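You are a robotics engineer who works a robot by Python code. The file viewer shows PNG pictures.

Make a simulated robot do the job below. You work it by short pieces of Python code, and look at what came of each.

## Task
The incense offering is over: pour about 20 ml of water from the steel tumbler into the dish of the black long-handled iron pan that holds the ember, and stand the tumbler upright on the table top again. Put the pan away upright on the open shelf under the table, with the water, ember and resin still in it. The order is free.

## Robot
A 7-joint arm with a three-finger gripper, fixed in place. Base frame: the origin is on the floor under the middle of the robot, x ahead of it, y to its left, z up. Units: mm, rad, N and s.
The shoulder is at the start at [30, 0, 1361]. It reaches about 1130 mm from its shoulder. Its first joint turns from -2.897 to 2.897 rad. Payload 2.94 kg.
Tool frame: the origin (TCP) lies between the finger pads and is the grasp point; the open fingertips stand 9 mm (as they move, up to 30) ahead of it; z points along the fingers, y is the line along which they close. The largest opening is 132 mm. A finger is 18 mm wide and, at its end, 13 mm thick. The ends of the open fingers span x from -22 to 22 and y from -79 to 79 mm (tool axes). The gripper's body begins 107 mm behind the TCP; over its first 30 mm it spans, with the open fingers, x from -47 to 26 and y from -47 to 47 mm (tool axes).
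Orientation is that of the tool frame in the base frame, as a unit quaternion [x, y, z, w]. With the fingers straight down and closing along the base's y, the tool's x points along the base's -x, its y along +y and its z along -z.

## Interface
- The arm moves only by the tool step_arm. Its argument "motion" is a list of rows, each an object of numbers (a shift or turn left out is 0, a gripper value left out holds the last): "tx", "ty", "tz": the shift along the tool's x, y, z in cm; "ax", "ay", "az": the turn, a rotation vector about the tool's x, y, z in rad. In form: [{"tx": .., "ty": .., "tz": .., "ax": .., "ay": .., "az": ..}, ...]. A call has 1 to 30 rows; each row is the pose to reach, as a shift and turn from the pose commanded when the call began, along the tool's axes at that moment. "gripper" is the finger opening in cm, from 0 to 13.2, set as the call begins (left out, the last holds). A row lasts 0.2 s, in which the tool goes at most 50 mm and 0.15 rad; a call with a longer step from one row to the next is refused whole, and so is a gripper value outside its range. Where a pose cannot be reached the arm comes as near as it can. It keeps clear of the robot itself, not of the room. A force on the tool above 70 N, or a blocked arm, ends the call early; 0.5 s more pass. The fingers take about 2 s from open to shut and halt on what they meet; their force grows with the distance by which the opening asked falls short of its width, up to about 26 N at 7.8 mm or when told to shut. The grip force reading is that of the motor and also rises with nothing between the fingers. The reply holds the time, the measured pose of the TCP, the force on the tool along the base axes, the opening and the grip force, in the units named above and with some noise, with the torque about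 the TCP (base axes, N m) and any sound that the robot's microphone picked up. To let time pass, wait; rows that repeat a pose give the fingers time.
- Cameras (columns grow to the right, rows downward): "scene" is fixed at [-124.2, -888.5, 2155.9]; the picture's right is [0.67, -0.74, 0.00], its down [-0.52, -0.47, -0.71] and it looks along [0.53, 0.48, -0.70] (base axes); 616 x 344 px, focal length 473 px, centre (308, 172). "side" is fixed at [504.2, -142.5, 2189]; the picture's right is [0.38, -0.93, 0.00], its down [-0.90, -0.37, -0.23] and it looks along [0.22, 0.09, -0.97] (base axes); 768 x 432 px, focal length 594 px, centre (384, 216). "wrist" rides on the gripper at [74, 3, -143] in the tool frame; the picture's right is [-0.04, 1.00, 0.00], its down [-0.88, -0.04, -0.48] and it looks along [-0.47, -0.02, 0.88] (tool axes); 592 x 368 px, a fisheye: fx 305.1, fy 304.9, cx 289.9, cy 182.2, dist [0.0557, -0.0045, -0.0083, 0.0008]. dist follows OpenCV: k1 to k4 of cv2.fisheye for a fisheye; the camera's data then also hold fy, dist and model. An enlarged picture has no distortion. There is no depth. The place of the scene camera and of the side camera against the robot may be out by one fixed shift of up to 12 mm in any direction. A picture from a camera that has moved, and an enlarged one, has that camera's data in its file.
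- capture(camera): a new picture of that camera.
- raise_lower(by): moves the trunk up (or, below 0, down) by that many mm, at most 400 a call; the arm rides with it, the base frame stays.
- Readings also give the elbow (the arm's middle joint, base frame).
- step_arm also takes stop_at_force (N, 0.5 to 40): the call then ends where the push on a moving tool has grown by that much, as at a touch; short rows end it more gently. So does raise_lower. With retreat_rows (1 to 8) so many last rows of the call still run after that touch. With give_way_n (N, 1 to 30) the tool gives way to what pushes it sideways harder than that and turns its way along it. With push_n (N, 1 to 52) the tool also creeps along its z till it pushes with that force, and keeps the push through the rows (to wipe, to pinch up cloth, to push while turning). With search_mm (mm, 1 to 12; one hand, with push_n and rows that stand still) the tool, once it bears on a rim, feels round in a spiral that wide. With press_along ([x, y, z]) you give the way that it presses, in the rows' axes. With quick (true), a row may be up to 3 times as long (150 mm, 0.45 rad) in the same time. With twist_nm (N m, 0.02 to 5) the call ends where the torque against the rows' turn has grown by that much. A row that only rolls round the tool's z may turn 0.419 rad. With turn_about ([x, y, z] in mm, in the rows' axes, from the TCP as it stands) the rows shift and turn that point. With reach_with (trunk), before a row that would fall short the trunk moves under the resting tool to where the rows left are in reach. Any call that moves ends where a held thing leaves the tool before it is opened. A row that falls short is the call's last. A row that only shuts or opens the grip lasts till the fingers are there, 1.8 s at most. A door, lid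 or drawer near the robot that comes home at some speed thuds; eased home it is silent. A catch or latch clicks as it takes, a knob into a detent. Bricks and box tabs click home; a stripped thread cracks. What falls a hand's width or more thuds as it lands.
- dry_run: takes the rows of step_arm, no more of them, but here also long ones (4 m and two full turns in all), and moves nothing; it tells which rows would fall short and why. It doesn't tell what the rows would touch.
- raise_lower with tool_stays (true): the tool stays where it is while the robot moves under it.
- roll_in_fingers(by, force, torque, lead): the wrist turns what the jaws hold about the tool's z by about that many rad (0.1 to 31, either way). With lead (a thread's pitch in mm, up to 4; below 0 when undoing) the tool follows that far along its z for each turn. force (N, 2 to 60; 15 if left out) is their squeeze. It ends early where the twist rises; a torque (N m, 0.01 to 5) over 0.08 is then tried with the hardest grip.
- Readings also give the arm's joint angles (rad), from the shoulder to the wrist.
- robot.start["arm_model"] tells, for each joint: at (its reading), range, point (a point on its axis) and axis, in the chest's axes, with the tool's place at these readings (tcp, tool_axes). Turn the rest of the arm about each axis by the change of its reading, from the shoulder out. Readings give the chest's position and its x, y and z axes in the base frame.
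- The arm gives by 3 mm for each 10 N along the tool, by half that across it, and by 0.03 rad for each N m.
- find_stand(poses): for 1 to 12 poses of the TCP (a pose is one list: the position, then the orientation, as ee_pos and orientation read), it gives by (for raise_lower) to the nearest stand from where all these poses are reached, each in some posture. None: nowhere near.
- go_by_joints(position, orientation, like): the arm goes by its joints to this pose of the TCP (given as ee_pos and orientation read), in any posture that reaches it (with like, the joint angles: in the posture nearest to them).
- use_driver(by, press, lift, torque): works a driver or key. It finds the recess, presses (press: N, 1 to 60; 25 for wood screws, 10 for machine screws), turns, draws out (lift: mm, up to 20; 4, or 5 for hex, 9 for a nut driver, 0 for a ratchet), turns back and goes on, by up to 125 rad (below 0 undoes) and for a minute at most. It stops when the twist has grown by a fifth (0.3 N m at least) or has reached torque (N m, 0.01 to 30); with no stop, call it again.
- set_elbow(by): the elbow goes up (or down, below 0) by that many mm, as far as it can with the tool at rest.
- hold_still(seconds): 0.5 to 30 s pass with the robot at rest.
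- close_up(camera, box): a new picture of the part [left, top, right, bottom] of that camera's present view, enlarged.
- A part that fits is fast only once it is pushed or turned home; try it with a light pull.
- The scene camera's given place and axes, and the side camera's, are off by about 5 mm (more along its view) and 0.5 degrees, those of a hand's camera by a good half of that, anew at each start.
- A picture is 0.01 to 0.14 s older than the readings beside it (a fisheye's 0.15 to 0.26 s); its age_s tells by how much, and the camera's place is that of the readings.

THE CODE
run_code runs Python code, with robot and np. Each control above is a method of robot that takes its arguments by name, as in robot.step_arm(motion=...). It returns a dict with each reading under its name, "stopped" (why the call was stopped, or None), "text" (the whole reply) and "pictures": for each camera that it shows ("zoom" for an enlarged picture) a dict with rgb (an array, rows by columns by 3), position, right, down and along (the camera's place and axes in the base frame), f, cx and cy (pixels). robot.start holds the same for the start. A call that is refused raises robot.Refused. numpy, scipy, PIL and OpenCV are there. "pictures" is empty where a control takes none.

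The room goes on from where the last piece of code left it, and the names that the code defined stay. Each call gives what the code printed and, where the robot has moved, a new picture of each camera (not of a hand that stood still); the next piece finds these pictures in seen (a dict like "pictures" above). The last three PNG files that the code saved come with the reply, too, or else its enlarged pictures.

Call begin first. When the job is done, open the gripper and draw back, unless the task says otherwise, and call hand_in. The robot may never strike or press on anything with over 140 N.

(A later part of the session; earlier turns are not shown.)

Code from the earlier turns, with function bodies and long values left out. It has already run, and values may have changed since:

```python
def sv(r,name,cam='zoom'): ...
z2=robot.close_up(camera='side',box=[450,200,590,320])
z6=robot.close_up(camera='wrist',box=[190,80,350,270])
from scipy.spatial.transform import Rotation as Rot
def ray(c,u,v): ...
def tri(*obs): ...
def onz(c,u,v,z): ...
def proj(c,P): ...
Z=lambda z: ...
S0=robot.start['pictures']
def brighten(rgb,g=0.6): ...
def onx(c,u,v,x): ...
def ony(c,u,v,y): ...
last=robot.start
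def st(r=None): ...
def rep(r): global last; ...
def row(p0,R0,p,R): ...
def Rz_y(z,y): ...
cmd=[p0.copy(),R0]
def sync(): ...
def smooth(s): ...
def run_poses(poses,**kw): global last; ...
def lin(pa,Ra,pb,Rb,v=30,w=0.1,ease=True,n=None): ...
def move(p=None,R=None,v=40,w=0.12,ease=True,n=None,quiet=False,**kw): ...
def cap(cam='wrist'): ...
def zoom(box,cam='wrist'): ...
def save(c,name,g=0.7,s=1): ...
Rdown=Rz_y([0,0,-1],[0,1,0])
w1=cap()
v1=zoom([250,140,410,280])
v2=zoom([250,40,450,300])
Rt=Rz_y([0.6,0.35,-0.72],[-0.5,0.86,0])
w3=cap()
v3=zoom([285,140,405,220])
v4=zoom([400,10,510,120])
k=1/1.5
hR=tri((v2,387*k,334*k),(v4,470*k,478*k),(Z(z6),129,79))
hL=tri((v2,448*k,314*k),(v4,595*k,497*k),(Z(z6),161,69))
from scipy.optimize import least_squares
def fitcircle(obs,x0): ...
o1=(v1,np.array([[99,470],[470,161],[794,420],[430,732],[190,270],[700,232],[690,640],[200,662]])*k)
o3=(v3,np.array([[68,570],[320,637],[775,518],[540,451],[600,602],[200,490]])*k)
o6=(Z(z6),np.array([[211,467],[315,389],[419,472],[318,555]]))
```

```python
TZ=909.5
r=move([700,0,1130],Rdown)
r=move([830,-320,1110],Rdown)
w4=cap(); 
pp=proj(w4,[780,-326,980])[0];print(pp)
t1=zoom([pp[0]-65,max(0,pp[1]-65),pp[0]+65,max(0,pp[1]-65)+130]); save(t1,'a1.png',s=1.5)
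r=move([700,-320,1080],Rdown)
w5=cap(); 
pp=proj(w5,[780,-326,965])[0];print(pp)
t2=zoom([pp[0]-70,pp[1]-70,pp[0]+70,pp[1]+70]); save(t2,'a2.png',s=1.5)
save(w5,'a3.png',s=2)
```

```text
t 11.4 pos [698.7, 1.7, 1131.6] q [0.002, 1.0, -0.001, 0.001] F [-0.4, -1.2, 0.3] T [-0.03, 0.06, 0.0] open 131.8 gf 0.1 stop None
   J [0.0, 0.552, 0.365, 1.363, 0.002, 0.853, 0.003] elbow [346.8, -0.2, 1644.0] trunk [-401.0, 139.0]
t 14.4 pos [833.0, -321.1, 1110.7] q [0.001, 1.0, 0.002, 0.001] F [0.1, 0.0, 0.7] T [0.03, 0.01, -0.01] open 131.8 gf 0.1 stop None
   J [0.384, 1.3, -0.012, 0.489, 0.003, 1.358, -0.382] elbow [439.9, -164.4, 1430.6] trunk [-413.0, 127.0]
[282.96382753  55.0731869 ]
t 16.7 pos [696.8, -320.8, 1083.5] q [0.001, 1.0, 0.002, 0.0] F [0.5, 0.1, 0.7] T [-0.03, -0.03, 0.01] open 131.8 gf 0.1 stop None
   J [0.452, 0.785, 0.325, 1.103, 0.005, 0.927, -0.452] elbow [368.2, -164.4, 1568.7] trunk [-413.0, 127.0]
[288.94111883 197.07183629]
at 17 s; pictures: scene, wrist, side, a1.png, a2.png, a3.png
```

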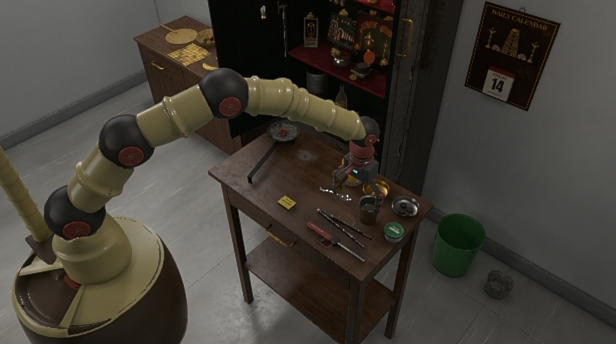

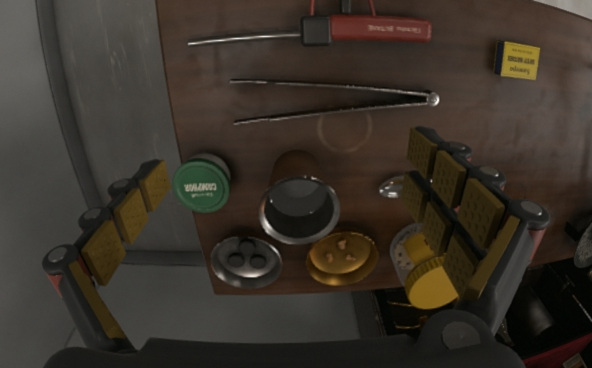

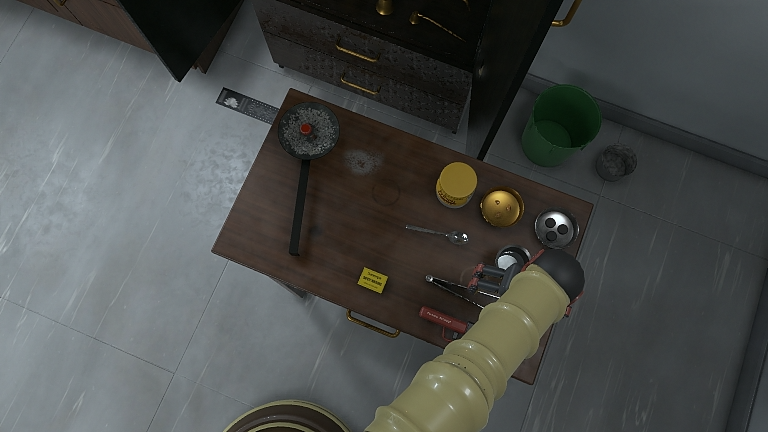

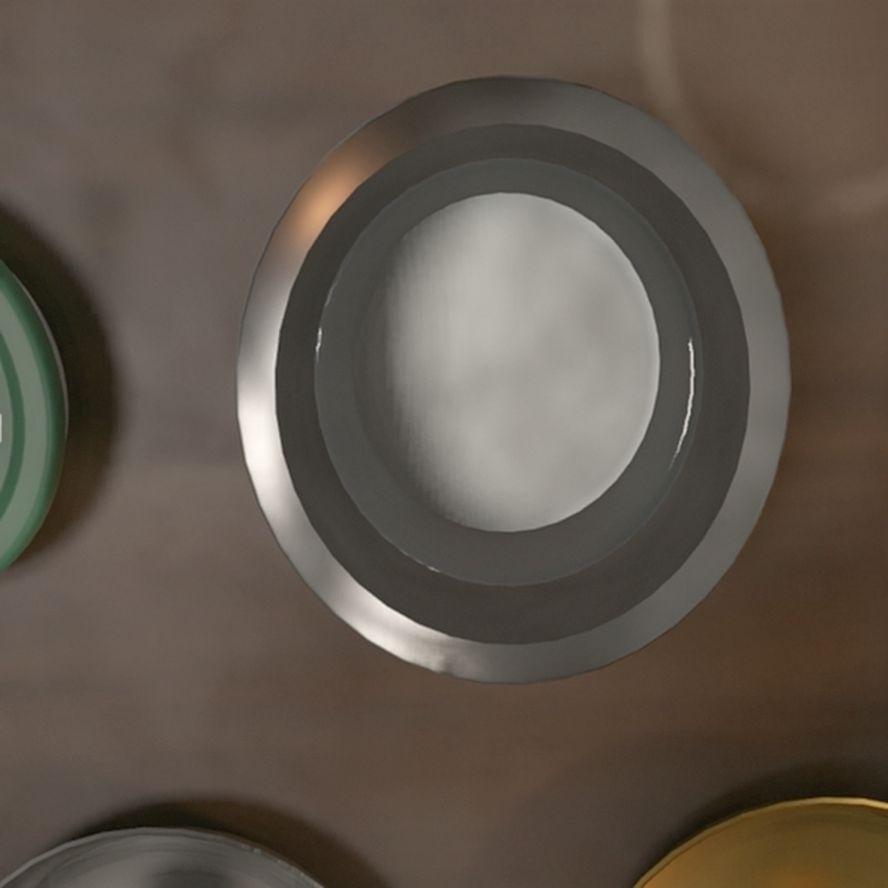

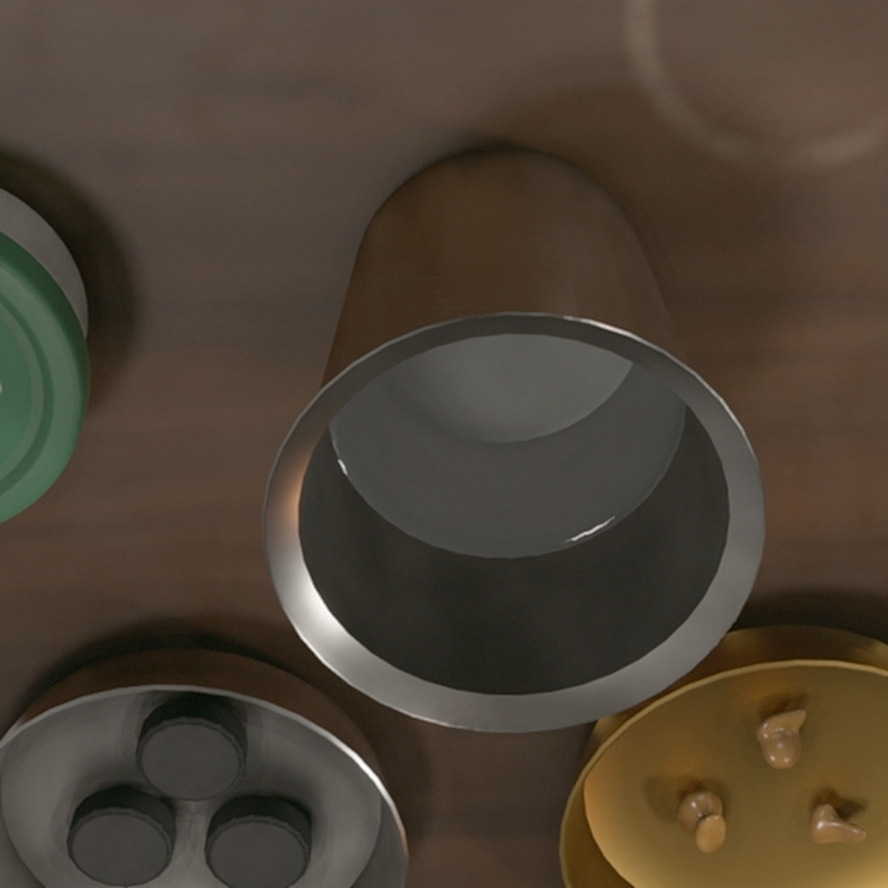

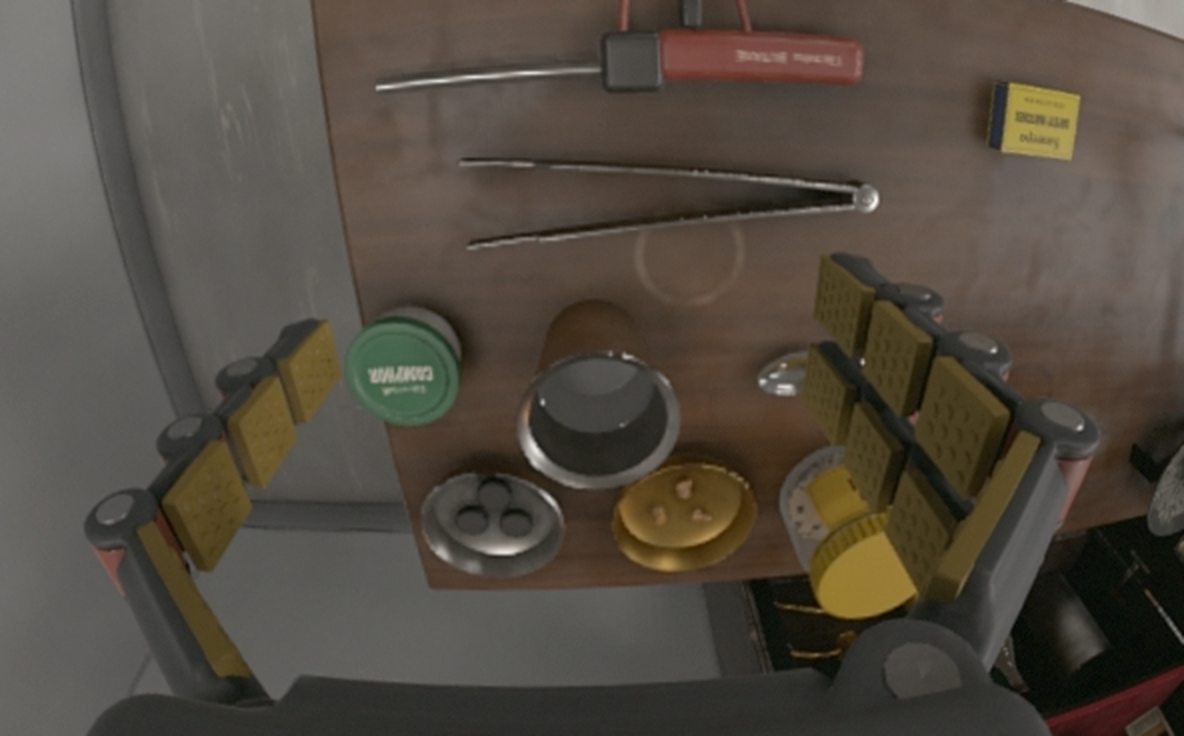

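```python
A=lambda *p:np.array(p,float)*k
rim=fitcircle([(t1,A([237,390],[515,75],[791,385],[520,684],[300,188],[720,178],[700,610],[320,598])),(t2,A([263,530],[530,312],[766,520],[515,732],[330,385],[700,378],[690,676],[340,678]))],np.array([780,-320,995,38.]));print('rim',rim)
neck=fitcircle([(t1,A([276,380],[515,123],[749,385],[515,644])),(t2,A([299,515],[525,334],[729,505],[515,694]))],np.array([780,-320,990,33.]));print('neck',neck)
wat=fitcircle([(t1,A([314,370],[510,158],[703,372],[510,586])),(t2,A([330,430],[505,558],[686,410],[400,527],[620,520]))],np.array([780,-320,960,30.]));print('water',wat)
bot=fitcircle([(t1,A([353,365],[508,192],[660,360],[508,532])),(t2,A([500,442],[630,367],[420,421],[580,420]))],np.array([780,-320,912,27.]));print('floor',bot)
print('ring', tri((w5,690/2,255/2),(Z(z2),218,290)))
print('camphor',onz(w5,402/2,370/2,TZ+35),'gold',onz(w5,685/2,517/2,TZ+20),'steel',onz(w5,493/2,525/2,TZ+20),'jar',onz(w5,870/2,565/2,TZ+90))
print('tongs',onz(w5,865/2,198/2,TZ+10),onz(w5,470/2,245/2,TZ+5),onz(w5,460/2,162/2,TZ+5),'lighter',onz(w5,860/2,60/2,TZ+15),onz(w5,378/2,87/2,TZ+10),'match',onz(w5,1040/2,120/2,TZ+15))
print('corner FR',onz(w5,430/2,588/2,TZ),'edge R',onz(w5,312/2,0,TZ))
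print('corners',onz(S0['wrist'],324,56,TZ),onz(Z(z6),459,528,TZ),onz(v2,0,108*k,TZ),onz(v2,880*k,68*k,TZ))
```

```text
rim (array([ 776.8, -317. ,  998.8,   36.8]), np.float64(0.7))
neck (array([ 776.6, -317.1,  995.7,   31.8]), np.float64(0.8))
water (array([ 776.7, -317.3,  961.5,   29.5]), np.float64(0.8))
floor (array([ 776.6, -317.7,  930.1,   25.8]), np.float64(0.5))
ring (array([ 732.1, -260.5,  898.9]), [0.4, 0.4])
camphor [ 773.1 -420.4  944.5] gold [ 899.6 -261.1  929.5] steel [ 900.2 -387.9  929.5] jar [ 884.9 -161.4  999.5]
tongs [ 693.6 -167.7  919.5] [ 715.3 -380.5  914.5] [ 670.5 -380.9  914.5] lighter [ 620.9 -179.2  924.5] [ 627.8 -417.4  919.5] match [641.6 -60.1 924.5]
corner FR [ 987.2 -452.2  909.5] edge R [ 577.8 -450.9  909.5]
corners [568.  289.6 909.5] [986.3 289.9 909.5] [569.5  -6.6 909.5] [570.2 253.4 909.5]
at 17 s; pictures: none, as the robot has not moved
```

```python
TUM=np.array([776.8,-317.1,TZ])
r=move([470,-300,1060],Rdown)
s1=cap(); save(s1,'a1.png',s=2)
r=move([470,130,1060],Rdown)
s2=cap(); save(s2,'a2.png',s=2)
```

```text
t 19.1 pos [466.1, -299.9, 1063.4] q [0.001, 1.0, 0.002, 0.001] F [-0.6, -0.1, -0.1] T [-0.04, 0.02, 0.0] open 131.8 gf 0.0 stop None
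   J [0.606, 0.328, 0.583, 1.682, 0.007, 0.548, -0.609] elbow [254.8, -156.1, 1665.3] trunk [-413.0, 127.0]
t 23.7 pos [468.1, 130.4, 1063.6] q [0.001, 1.0, 0.002, 0.0] F [0.3, -0.5, 0.0] T [0.0, 0.0, 0.01] open 131.8 gf 0.0 stop None
   J [-0.286, 0.185, 0.651, 1.855, 0.009, 0.445, 0.281] elbow [257.1, 63.4, 1686.2] trunk [-413.0, 127.0]
at 24 s; pictures: scene, wrist, side, a1.png, a2.png
```

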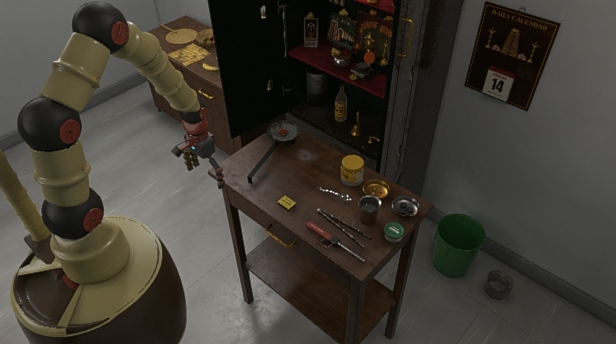

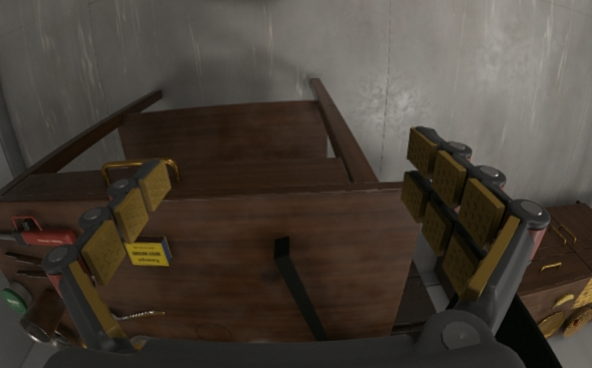

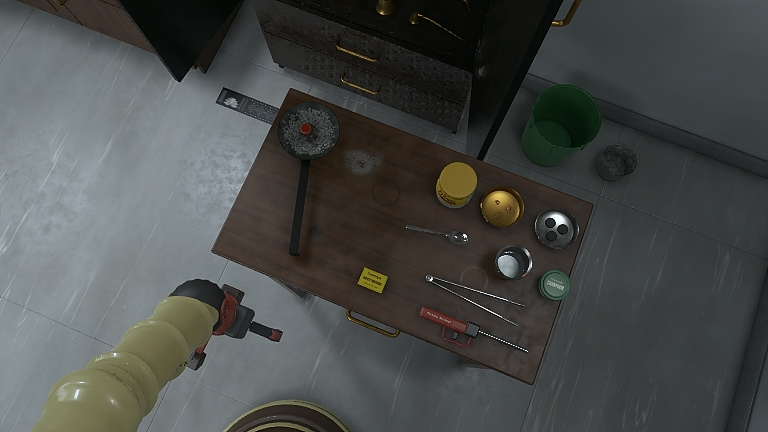

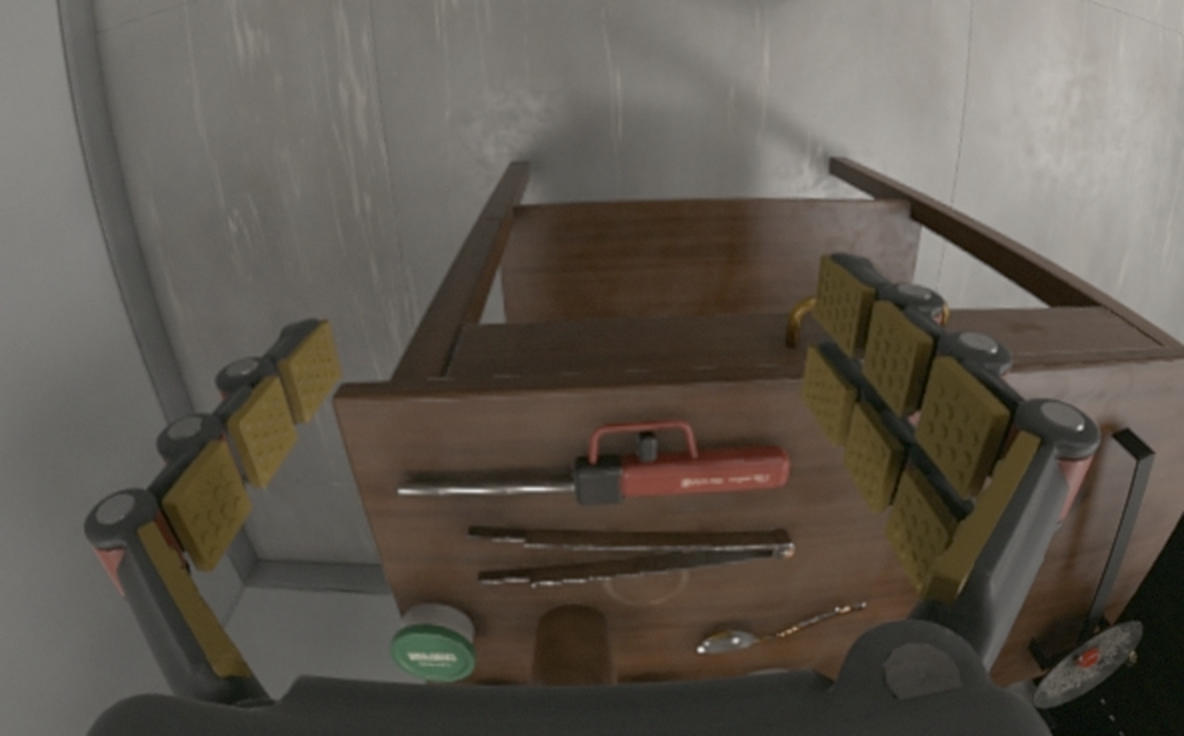

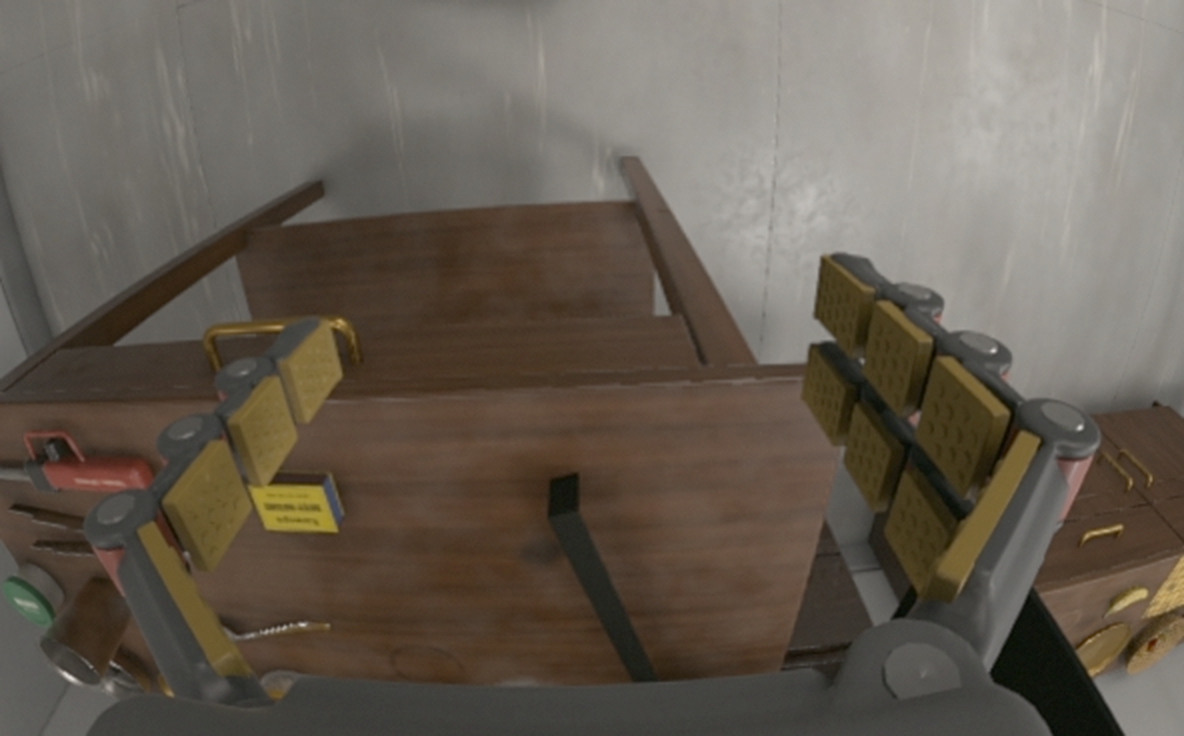

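```python
h=0.5
print('leg L foot inner',tri((s1,831*h,158*h),(s2,620*h,157*h)))
print('leg R foot inner',tri((s1,529*h,162*h),(s2,323*h,181*h)))
print('shelf L top',tri((s1,910*h,205*h),(s2,634*h,206*h)))
print('shelf R top',tri((s1,513*h,212*h),(s2,246*h,236*h)))
print('apron L',tri((s1,1100*h,307*h),(s2,682*h,316*h)))
print('apron R',tri((s1,463*h,324*h),(s2,60*h,349*h)))
print('dr handle R',tri((s1,793*h,343*h),(s2,218*h,372*h)),tri((s1,798*h,312*h),(s2,210*h,333*h)))
print('dr handle L',tri((s1,940*h,308*h),(s2,345*h,325*h)))
AM=robot.start['arm_model']
q0=np.array(AM['at']);PT=np.array(AM['point']);AX=np.array(AM['axis']);AX/=np.linalg.norm(AX,axis=1)[:,None]
TCP0=np.array(AM['tcp']);TA=np.array(AM['tool_axes']).T
RNG=np.array(AM['range'])
def fk(q,chest,CA=np.eye(3)):
    R=np.eye(3);t=np.zeros(3);pts=[]
    for i in range(7):
        pts.append(R@PT[i]+t)
        Ri=Rot.from_rotvec(AX[i]*(q[i]-q0[i])).as_matrix()
        t=t+R@(PT[i]-Ri@PT[i]);R=R@Ri
    P=np.array(pts+[R@TCP0+t])@CA.T+chest
    return P,Rot.from_matrix(CA@R@TA)
P,R=fk(last['joint angles'],np.array(last['chest position']),np.array(last['chest axes']).T)
print(P.round(0),R.as_quat(),last['ee_pos'],last['chest position'])
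print(np.linalg.norm(np.diff(P,axis=0),axis=1))
```

```text
leg L foot inner (array([585.6, 204.7,  16.4]), [0.7, 0.7])
leg R foot inner (array([ 587.6, -401. ,    5.8]), [0.7, 0.7])
shelf L top (array([600. , 202.5, 355.6]), [1.3, 1.3])
shelf R top (array([ 603.3, -399.7,  346.6]), [0.2, 0.2])
apron L (array([589.5, 205.9, 769.3]), [0.4, 0.4])
apron R (array([ 585.9, -396.3,  773.1]), [0.2, 0.2])
dr handle R (array([ 585.6, -153.4,  834.9]), [2.0, 2.0]) (array([ 558.2, -152.2,  832.6]), [2.2, 2.2])
dr handle L (array([558.2, -37.9, 832.7]), [1.6, 1.6])
[[ 2.900e+01 -1.000e+00  1.172e+03]
 [ 2.900e+01 -1.000e+00  1.350e+03]
 [ 6.900e+01  1.000e+01  1.570e+03]
 [ 2.540e+02  6.500e+01  1.689e+03]
 [ 3.460e+02  9.200e+01  1.588e+03]
 [ 4.630e+02  1.260e+02  1.335e+03]
 [ 4.630e+02  1.270e+02  1.265e+03]
 [ 4.640e+02  1.280e+02  1.067e+03]] [0.00151719 0.99999124 0.00300685 0.00248461] [468.1, 130.4, 1063.6] [5.6, 2.5, 1348.6]
[178.00424529 223.63356164 227.38763311 138.46715011 280.71080859
  70.00390058 198.01085539]
at 24 s; pictures: none, as the robot has not moved
```

```python
def grip(cm,n=10,**kw):
    r=robot.step_arm(motion=[dict(tx=0)]*n,gripper=cm,**kw); rep(r); return r
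def toolcam(c,r=None):
    p,R=st(r); d=dict(c)
    d['position']=R.inv().apply(c['position']-p)
    for a in ('right','down','along'): d[a]=R.inv().apply(c[a])
    return d
r=grip(6.2); g62=toolcam(cap()); save(g62,'a1.png',s=2)
r=grip(1.9); g19=toolcam(cap()); save(g19,'a2.png',s=2)
zz=zoom([175,120,225,180],'scene'); save(zz,'a3.png',s=2)
print(g19['position'],g19['right'],g19['down'],g19['along'])
```

```text
t 26.9 pos [469.3, 129.9, 1061.3] q [0.001, 1.0, 0.002, 0.001] F [-0.9, 0.3, -0.1] T [0.0, 0.01, 0.02] open 62.1 gf 0.1 stop None
   J [-0.286, 0.185, 0.653, 1.855, 0.01, 0.442, 0.279] elbow [257.1, 63.4, 1686.2] trunk [-413.0, 127.0]
t 30.2 pos [468.8, 129.7, 1061.3] q [0.002, 1.0, 0.001, 0.0] F [0.7, 0.1, 0.7] T [0.01, 0.0, -0.05] open 18.9 gf 0.0 stop None
   J [-0.286, 0.187, 0.651, 1.855, 0.007, 0.445, 0.283] elbow [254.9, 63.9, 1690.7] trunk [-413.0, 127.0]
[  73.11519352    3.79676202 -144.59240324] [-4.22040416e-02  9.99079210e-01 -2.02020790e-04] [-0.87975787 -0.03723341 -0.47397893] [-0.47357973 -0.019867    0.88056013]
at 30 s; pictures: scene, wrist, side, a1.png, a2.png, a3.png
```

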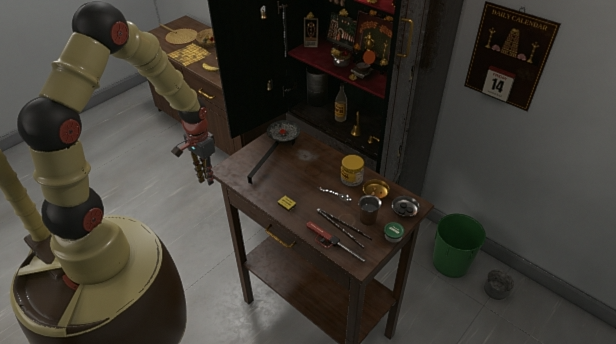

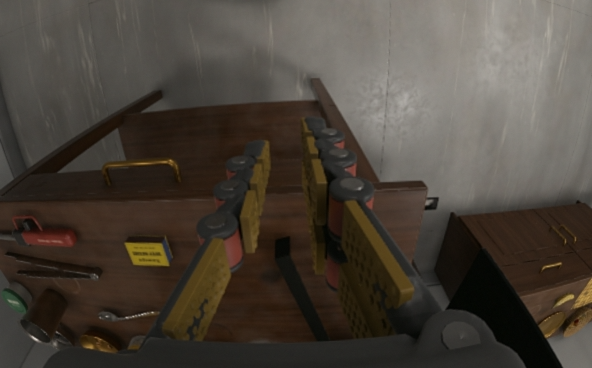

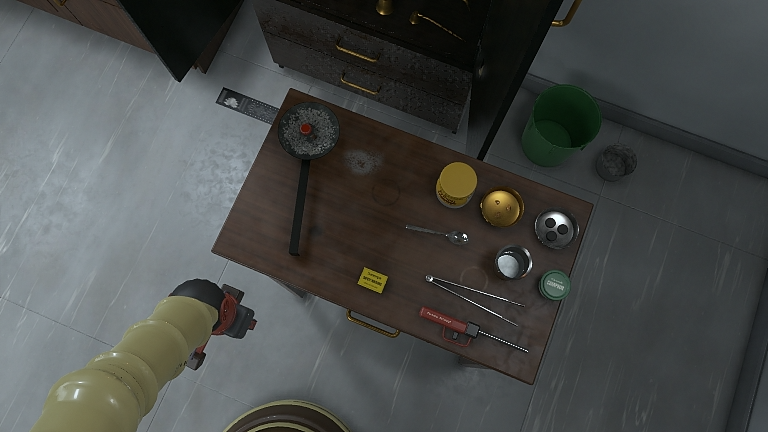

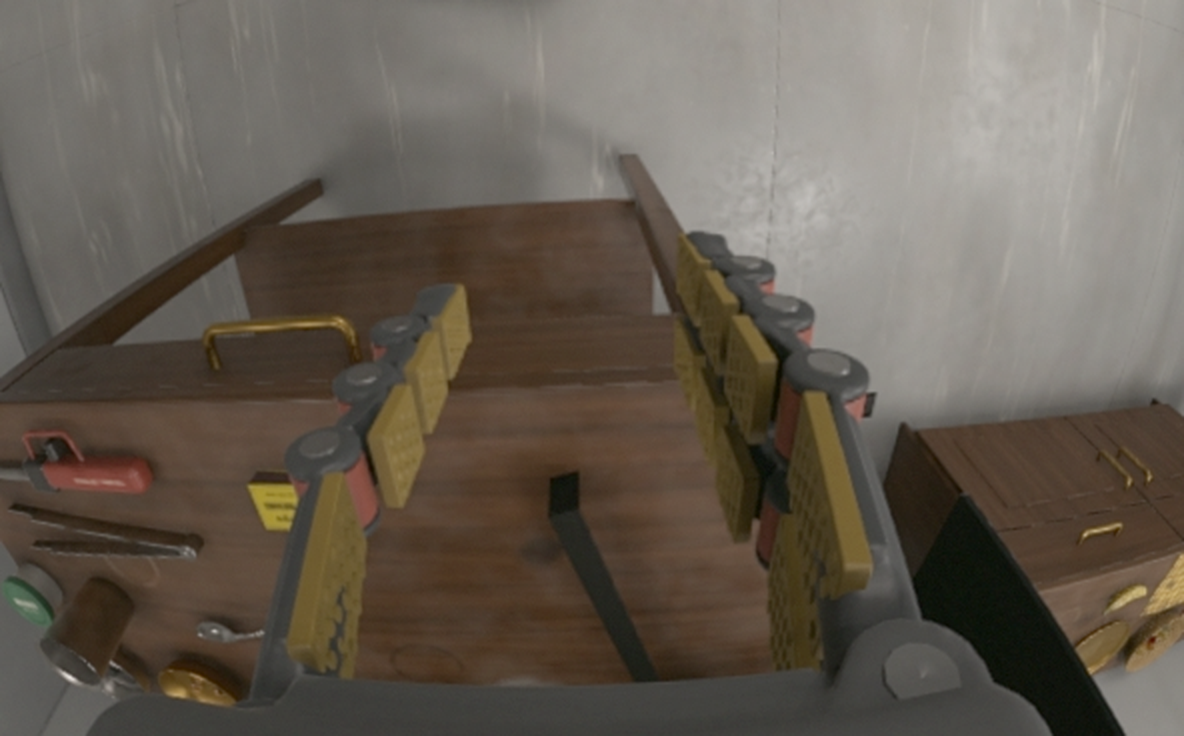

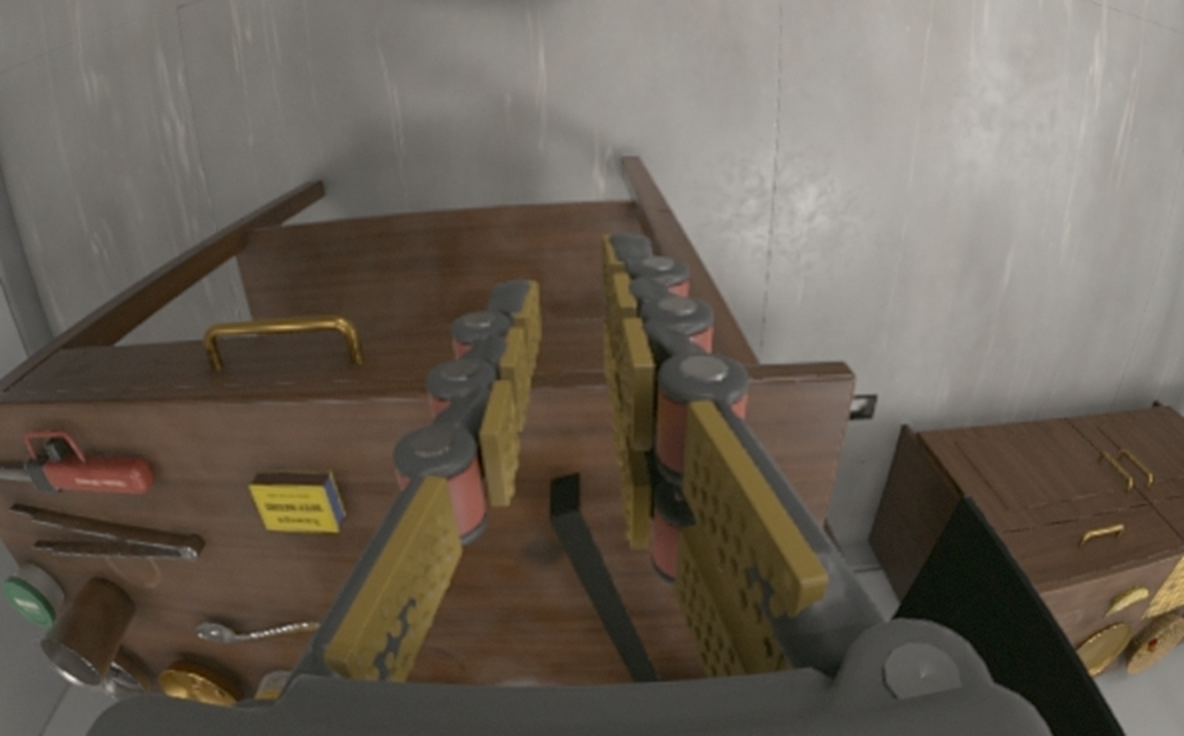

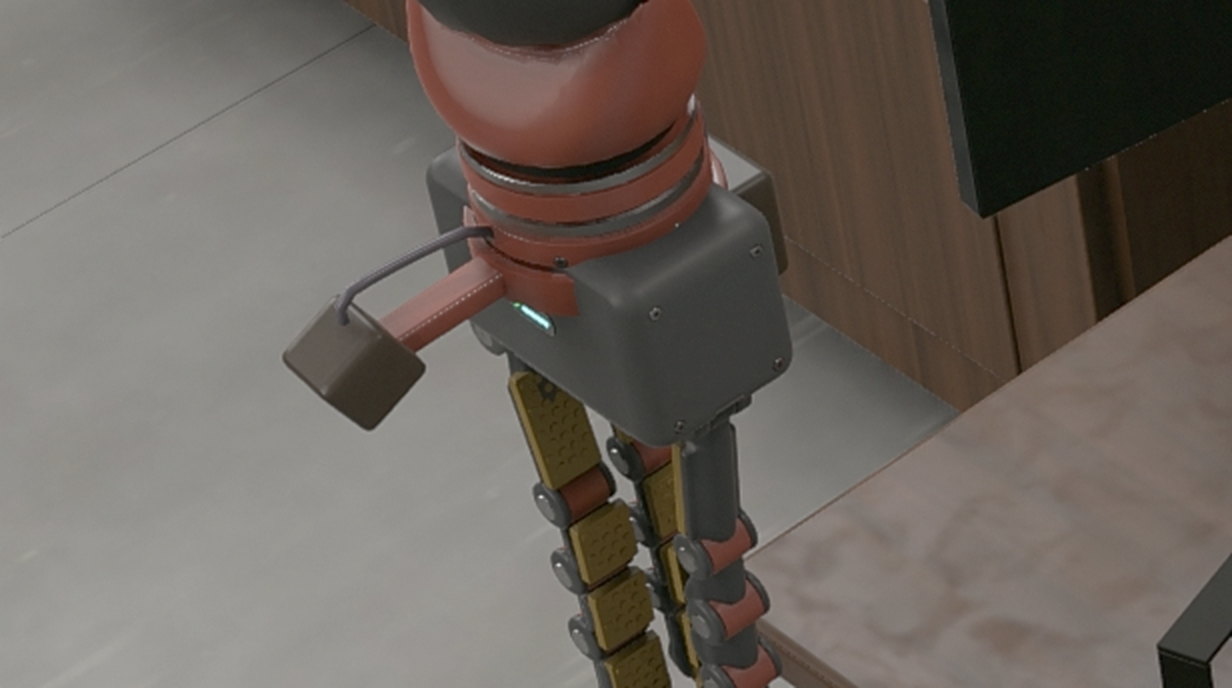

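```python
g132=toolcam(s2,{'ee_pos':[468.1,130.4,1063.6],'orientation':[0.001,1.0,0.002,0.0]})
print('open: single finger')
for u,v in [(328,320),(343,375),(305,424),(283,365),(276,377),(297,438),(262,487),(232,410),(220,440),(251,510),(210,571),(172,497)]: print(ony(g132,u*h,v*h,-66))
print('62: single')
for u,v in [(463,285),(471,338),(452,380),(441,310),(436,332),(447,390),(430,434),(417,368),(410,384),(423,448),(400,507),(384,432)]: print(ony(g62,u*h,v*h,-31))
print('62: upper of pair (x=22 plane)')
for u,v in [(678,236),(698,266),(703,272),(724,306),(731,318),(757,365)]: print(onx(g62,u*h,v*h,22))
print('19: (x=22 plane)')
for u,v in [(603,236),(611,268),(613,275),(621,308),(623,320),(634,368)]: print(onx(g19,u*h,v*h,22))
print('19: single (x=9 plane)')
for u,v in [(539,282),(529,318),(524,330),(516,368),(510,382),(497,432)]: print(onx(g19,u*h,v*h,9))
def Rtool(az,pitch,camtop=True):
    a=np.radians(az);p=np.radians(pitch)
    z=np.array([np.cos(a)*np.cos(p),np.sin(a)*np.cos(p),-np.sin(p)])
    y=np.array([-np.sin(a),np.cos(a),0])*(-1 if camtop else 1)
    return Rz_y(z,y)
def pose(p,R): return [float(x) for x in p]+[float(x) for x in R.as_quat()]
for ps in ([pose([777,-317,962],Rtool(0,20)),pose([870,170,1000],Rtool(40,70))],[pose([800,164,944],Rtool(16,45))],[pose([780,-50,386],Rtool(40,45))],[pose([780,-50,386],Rtool(40,45)),pose([800,164,944],Rtool(16,45))]):
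    print(robot.find_stand(poses=ps)['text'])
```

```text
open: single finger
[ 14.2 -66.   -1.9]
[ -3.1 -66.   -0.9]
[ -1.3 -66.  -28. ]
[ 15.8 -66.  -29.8]
[ 15.1 -66.  -34.1]
[ -1.7 -66.  -33.4]
[ -0.7 -66.  -52.8]
[ 18.4 -66.  -53. ]
[ 16.1 -66.  -59.7]
[ -1.5 -66.  -59.1]
[ -0.5 -66.  -77.2]
[ 16.7 -66.  -77.2]
62: single
[ 15.4 -31.   15.1]
[ -2.  -31.   16.4]
[  0.2 -31.  -12.6]
[ 19.6 -31.  -12.6]
[ 17.2 -31.  -19.9]
[  1.  -31.  -18.8]
[  1.5 -31.  -38.3]
[ 17.8 -31.  -38.3]
[ 17.6 -31.  -44.4]
[  2.4 -31.  -44.7]
[  3.1 -31.  -64. ]
[ 18.6 -31.  -62.4]
62: upper of pair (x=22 plane)
[22.  32.  32.1]
[22.  33.1  4.4]
[22.  33.6 -0.3]
[ 22.   34.2 -22.5]
[ 22.   34.4 -29. ]
[ 22.   34.6 -49.9]
19: (x=22 plane)
[22.   8.5 29.9]
[22.   9.5  1. ]
[22.   9.8 -4.2]
[ 22.   10.4 -24.9]
[ 22.   10.5 -31.1]
[ 22.   11.1 -51.6]
19: single (x=9 plane)
[  9.  -11.2  28. ]
[  9.  -12.2   1.3]
[  9.  -12.9  -6. ]
[  9.  -13.1 -26. ]
[  9.  -13.8 -32.1]
[  9.  -14.4 -50.9]
by: 0.0
by: 0.0
by: -400.0
by: -400.0
at 30 s; pictures: scene, wrist, side
```

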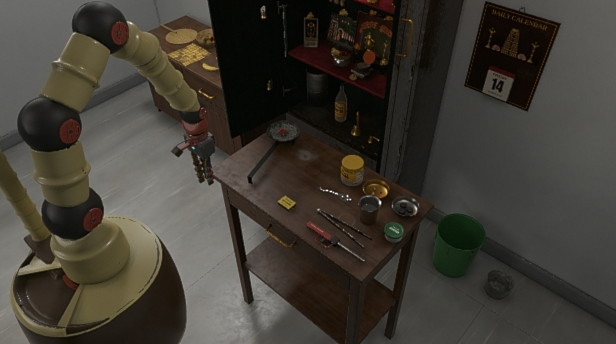

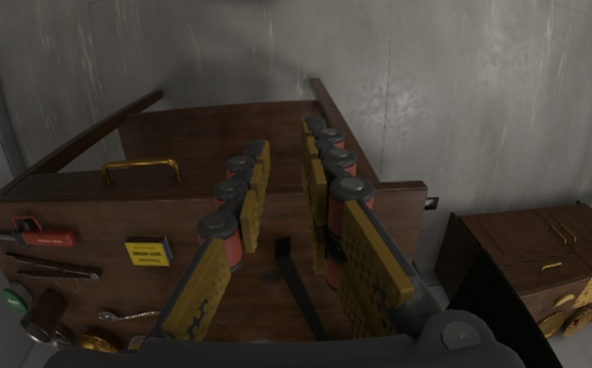

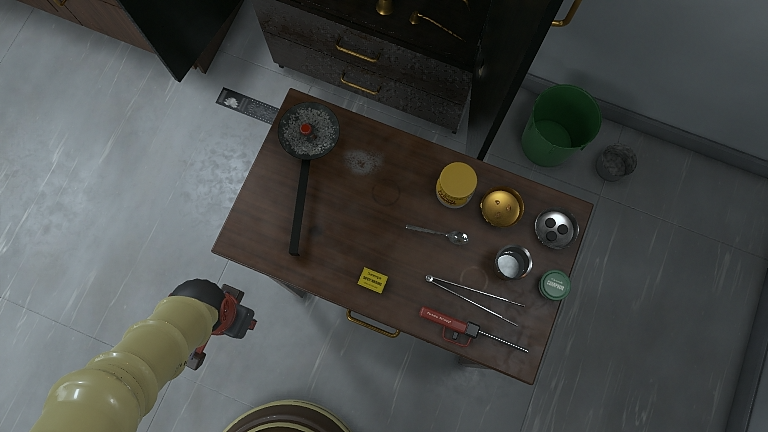

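```python
def ik(p,R,chest,qinit,j3=None,w=0.02):
    qinit=np.array(qinit,float)
    def res(q):
        P,Rq=fk(q,chest)
        e=list((P[-1]-p)/100)+list((Rq.inv()*R).as_rotvec()*2)
        e+= [0.3*(q[2]-j3)] if j3 is not None else list(w*0.05*(q-qinit))
        return np.array(e)
    s=least_squares(res,qinit); q=s.x; P,Rq=fk(q,chest)
    return q,P,np.linalg.norm(P[-1]-p)
np.set_printoptions(suppress=True,linewidth=160)
low=np.array([6,2,936.])
for j3 in (0.4,0.8,1.2):
    print('j3',j3)
    q=np.array([-0.2,0.2,0.8,1.0,-0.2,0.6,2.8])
    for p,az,pt in [([795,162,953],16.2,40),([760,120,1000],35,40),([560,-50,1000],60,40),([430,-280,1000],70,40),([430,-280,700],70,40),([430,-280,430],70,40),([600,-190,430],55,40),([760,-100,395],40,40)]:
        q,P,e=ik(np.array(p,float),Rtool(az,pt),low,q,j3)
        print(p,az,q.round(2),'J4',P[3].round(0),'W',P[5].round(0),round(e,1))
# barrel silhouette
for u,v in [(186,300),(178,265),(160,232),(183,335)]:
    o,d=ray(S0['scene'],u,v); t=-(o[:2]@d[:2])/(d[:2]@d[:2]); Pp=o+t*d; print('barrel',np.linalg.norm(Pp[:2]).round(0),Pp.round(0))
print([onz(s2,265,1,z) for z in (0,100,300,600)])
```

```text
j3 0.4
[795, 162, 953] 16.2 [-0.19  0.22  0.4   1.54  0.53  0.14  2.55] J4 [ 235.   36. 1315.] W [ 598.  105. 1125.] 0.0
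[760, 120, 1000] 35 [-0.01  0.14  0.4   1.53  1.01  0.54  1.78] J4 [ 208.   -1. 1330.] W [ 592.    2. 1172.] 0.0
[560, -50, 1000] 60 [ 0.48 -0.03  0.4   1.76  0.96  1.2   1.15] J4 [ 127.  -55. 1355.] W [ 457. -228. 1172.] 0.0
[430, -280, 1000] 70 [0.96 0.16 0.4  1.49 0.68 1.66 0.82] J4 [ 137. -158. 1325.] W [ 360. -473. 1172.] 0.0
[430, -280, 700] 70 [0.96 0.59 0.4  1.63 0.73 1.22 0.45] J4 [ 220. -277. 1210.] W [ 360. -473.  872.] 0.0
[430, -280, 430] 70 [0.96 1.15 0.4  1.33 0.81 1.04 0.25] J4 [ 274. -354.  990.] W [ 360. -473.  602.] 0.0
[600, -190, 430] 55 [0.67 1.16 0.4  1.33 1.3  0.91 0.33] J4 [ 365. -268.  990.] W [ 482. -358.  602.] 0.0
[760, -100, 395] 40 [0.38 1.28 0.4  1.1  1.73 0.75 0.48] J4 [ 430. -164.  938.] W [ 603. -232.  567.] 0.0
j3 0.8
[795, 162, 953] 16.2 [-0.19  0.02  0.8   1.25  0.34  0.22  2.74] J4 [ 221.   34. 1284.] W [ 598.  105. 1125.] 0.0
[760, 120, 1000] 35 [-0.01 -0.06  0.8   1.24  0.9   0.58  1.91] J4 [ 196.   -1. 1298.] W [ 592.    2. 1172.] 0.0
[560, -50, 1000] 60 [ 0.48 -0.25  0.8   1.49  0.94  1.24  1.22] J4 [ 115.  -48. 1323.] W [ 457. -228. 1172.] 0.0
[430, -280, 1000] 70 [ 0.96 -0.03  0.8   1.2   0.69  1.73  0.88] J4 [ 131. -149. 1292.] W [ 360. -473. 1172.] 0.0
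[430, -280, 700] 70 [0.96 0.39 0.8  1.35 0.71 1.28 0.51] J4 [ 205. -254. 1189.] W [ 360. -473.  872.] 0.0
[430, -280, 430] 70 [0.96 0.98 0.8  1.02 0.78 1.1  0.32] J4 [ 255. -326.  976.] W [ 360. -473.  602.] 0.0
[600, -190, 430] 55 [0.67 0.98 0.8  1.01 1.24 0.94 0.44] J4 [ 340. -247.  976.] W [ 482. -358.  602.] 0.0
[760, -100, 395] 40 [0.38 1.12 0.8  0.76 1.62 0.74 0.62] J4 [ 398. -151.  919.] W [ 603. -232.  567.] 0.0
j3 1.2
[795, 162, 953] 16.2 [-0.19 -0.16  1.2   0.9   0.22  0.34  2.87] J4 [ 205.   31. 1235.] W [ 598.  105. 1125.] 0.0
[760, 120, 1000] 35 [-0.01 -0.23  1.2   0.89  0.78  0.67  2.07] J4 [ 184.   -1. 1248.] W [ 592.    2. 1172.] 0.0
[560, -50, 1000] 60 [ 0.48 -0.46  1.2   1.18  0.91  1.32  1.32] J4 [ 101.  -41. 1275.] W [ 457. -228. 1172.] 0.0
[430, -280, 1000] 70 [ 0.96 -0.2   1.2   0.84  0.7   1.82  0.96] J4 [ 124. -139. 1242.] W [ 360. -473. 1172.] 0.0
[430, -280, 700] 70 [0.96 0.2  1.2  1.02 0.69 1.38 0.59] J4 [ 184. -224. 1154.] W [ 360. -473.  872.] 0.0
[430, -280, 430] 70 [0.96 0.84 1.2  0.62 0.73 1.19 0.42] J4 [ 228. -287.  949.] W [ 360. -473.  602.] 0.0
[600, -190, 430] 55 [0.67 0.84 1.2  0.62 1.15 0.99 0.59] J4 [ 302. -217.  948.] W [ 482. -358.  602.] 0.0
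[760, -100, 395] 40 [0.38 1.05 1.2  0.27 1.44 0.75 0.86] J4 [ 347. -130.  877.] W [ 603. -232.  567.] 0.0
barrel 215.0 [200. -80. 825.]
barrel 226.0 [ 208.  -86. 1014.]
barrel 209.0 [ 195.  -76. 1170.]
barrel 169.0 [160. -55. 617.]
[array([281.2,  49.1,   0. ]), array([290.6,  56.1, 100. ]), array([309.4,  70.1, 300. ]), array([337.6,  91.1, 600. ])]
at 30 s; pictures: none, as the robot has not moved
```

```python
r=move([600,80,1130],Rdown)
r=move(None,Rdown*Rot.from_rotvec([0,0,np.radians(130)]),w=0.14)
print((cmd[1].inv()*Rtool(50,90)).magnitude())
r=move([680,80,1110],Rtool(50,60))
r=robot.raise_lower(by=-400,tool_stays=True); rep(r); print(r['text'])
```

```text
t 31.9 pos [598.0, 76.8, 1133.1] q [0.002, 1.0, 0.001, -0.002] F [0.0, 0.0, 0.3] T [-0.03, -0.05, 0.0] open 18.9 gf 0.1 stop None
   J [-0.131, 0.314, 0.501, 1.597, 0.005, 0.728, 0.131] elbow [286.5, 33.3, 1686.2] trunk [-413.0, 127.0]
t 37.1 pos [600.0, 79.4, 1132.8] q [0.907, 0.422, 0.001, -0.003] F [0.1, 0.8, -0.9] T [0.0, 0.02, 0.0] open 18.9 gf 0.0 stop None
   J [-0.134, 0.316, 0.506, 1.588, 0.009, 0.726, 2.4] elbow [289.3, 33.4, 1683.9] trunk [-413.0, 127.0]
6.123233995736766e-17
t 39.4 pos [679.9, 79.6, 1113.3] q [0.876, 0.408, 0.233, -0.109] F [-0.6, -0.9, -0.5] T [0.02, -0.04, -0.01] open 18.9 gf 0.1 stop None
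   J [0.042, 0.274, 0.738, 1.466, 0.934, 0.515, 1.431] elbow [302.6, -13.8, 1645.8] trunk [-413.0, 127.0]
t 43.0 pos [680.2, 80.3, 1113.3] q [0.876, 0.408, 0.233, -0.109] F [-0.3, 0.6, 0.3] T [0.0, 0.0, -0.01] open 18.9 gf 0.0 stop None
   J [0.042, 0.22, 0.728, 1.471, 0.853, 0.552, 1.524] elbow [285.5, -10.1, 1630.9] trunk [-380.0, 160.0]
clock: 43.0
ee_pos: [680.2, 80.3, 1113.3]
orientation: [0.876, 0.408, 0.233, -0.109]
contact_force: [-0.3, 0.6, 0.3]
torque: [0.0, 0.0, -0.01]
opening: 18.9
grip_force: 0.0
joint angles: [0.042, 0.22, 0.728, 1.471, 0.853, 0.552, 1.524]
elbow: [285.5, -10.1, 1630.9]
out of reach, approached as far as the arm can: row 1
trunk travel left (down, up): [-380.0, 160.0]
chest position: [5.3, 0.4, 1315.1]
chest axes: [[1.0, 0.0, -0.0049], [0.0, 1.0, -0.0009], [0.0049, 0.0009, 1.0]]
at 43 s; pictures: scene, wrist, side
```

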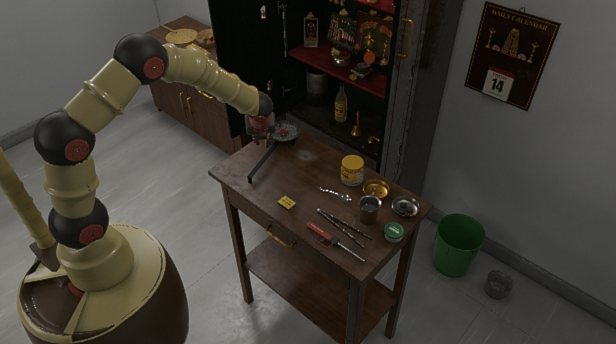

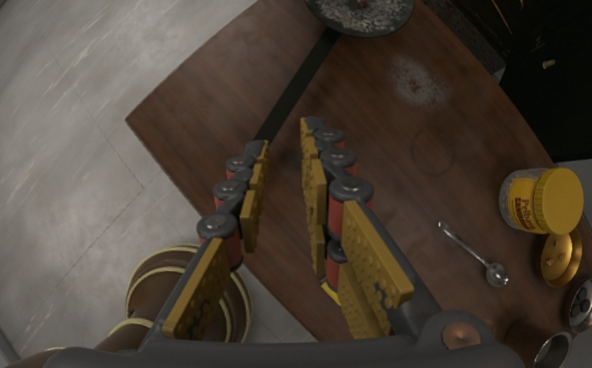

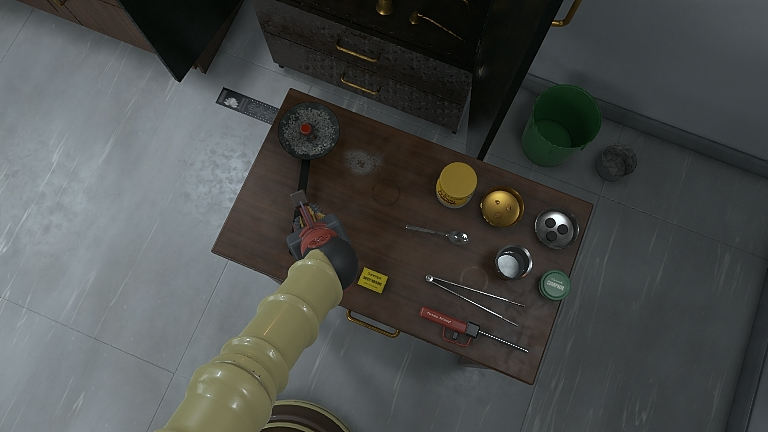

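```python
sync()
r=move(cmd[0]+[0,0,190])
r=robot.raise_lower(by=-190); rep(r); sync()
r=move(cmd[0]+[0,0,190])
d=r['trunk travel left (down, up)'][0]
r=robot.raise_lower(by=max(d,-215)); rep(r); sync(); print(r['text'])
```

```text
t 45.1 pos [680.3, 80.0, 1304.3] q [0.876, 0.408, 0.232, -0.109] F [-0.3, -0.5, -1.2] T [-0.02, 0.01, 0.03] open 18.9 gf 0.1 stop None
   J [0.042, 0.093, 0.483, 1.501, 0.574, 0.815, 1.878] elbow [208.5, -6.0, 1703.4] trunk [-380.0, 160.0]
t 47.9 pos [680.2, 78.5, 1116.4] q [0.876, 0.409, 0.232, -0.11] F [0.2, 0.5, -0.1] T [0.01, -0.05, -0.01] open 18.9 gf 0.1 stop None
   J [0.044, 0.087, 0.496, 1.489, 0.574, 0.819, 1.878] elbow [208.5, -5.1, 1513.9] trunk [-190.0, 350.0]
t 49.9 pos [679.0, 80.2, 1304.5] q [0.876, 0.409, 0.232, -0.109] F [-0.6, -0.8, -0.1] T [0.03, 0.04, 0.0] open 18.9 gf 0.1 stop None
   J [0.044, 0.101, 0.281, 1.293, 0.443, 1.169, 2.11] elbow [175.2, -3.5, 1540.1] trunk [-190.0, 350.0]
t 52.7 pos [679.6, 79.6, 1115.2] q [0.876, 0.409, 0.232, -0.11] F [0.3, 0.7, 0.5] T [0.0, 0.04, 0.0] open 18.9 gf 0.0 stop None
   J [0.044, 0.098, 0.286, 1.286, 0.445, 1.169, 2.11] elbow [176.0, -6.2, 1353.7] trunk [0.0, 540.0]
clock: 52.7
ee_pos: [679.6, 79.6, 1115.2]
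orientation: [0.876, 0.409, 0.232, -0.11]
contact_force: [0.3, 0.7, 0.5]
torque: [0.0, 0.04, 0.0]
opening: 18.9
grip_force: 0.0
joint angles: [0.044, 0.098, 0.286, 1.286, 0.445, 1.169, 2.11]
elbow: [176.0, -6.2, 1353.7]
trunk travel left (down, up): [0.0, 540.0]
chest position: [4.4, 1.0, 937.0]
chest axes: [[1.0, 0.0, -0.0042], [0.0, 1.0, -0.0009], [0.0042, 0.0009, 1.0]]
at 53 s; pictures: scene, wrist, side
```

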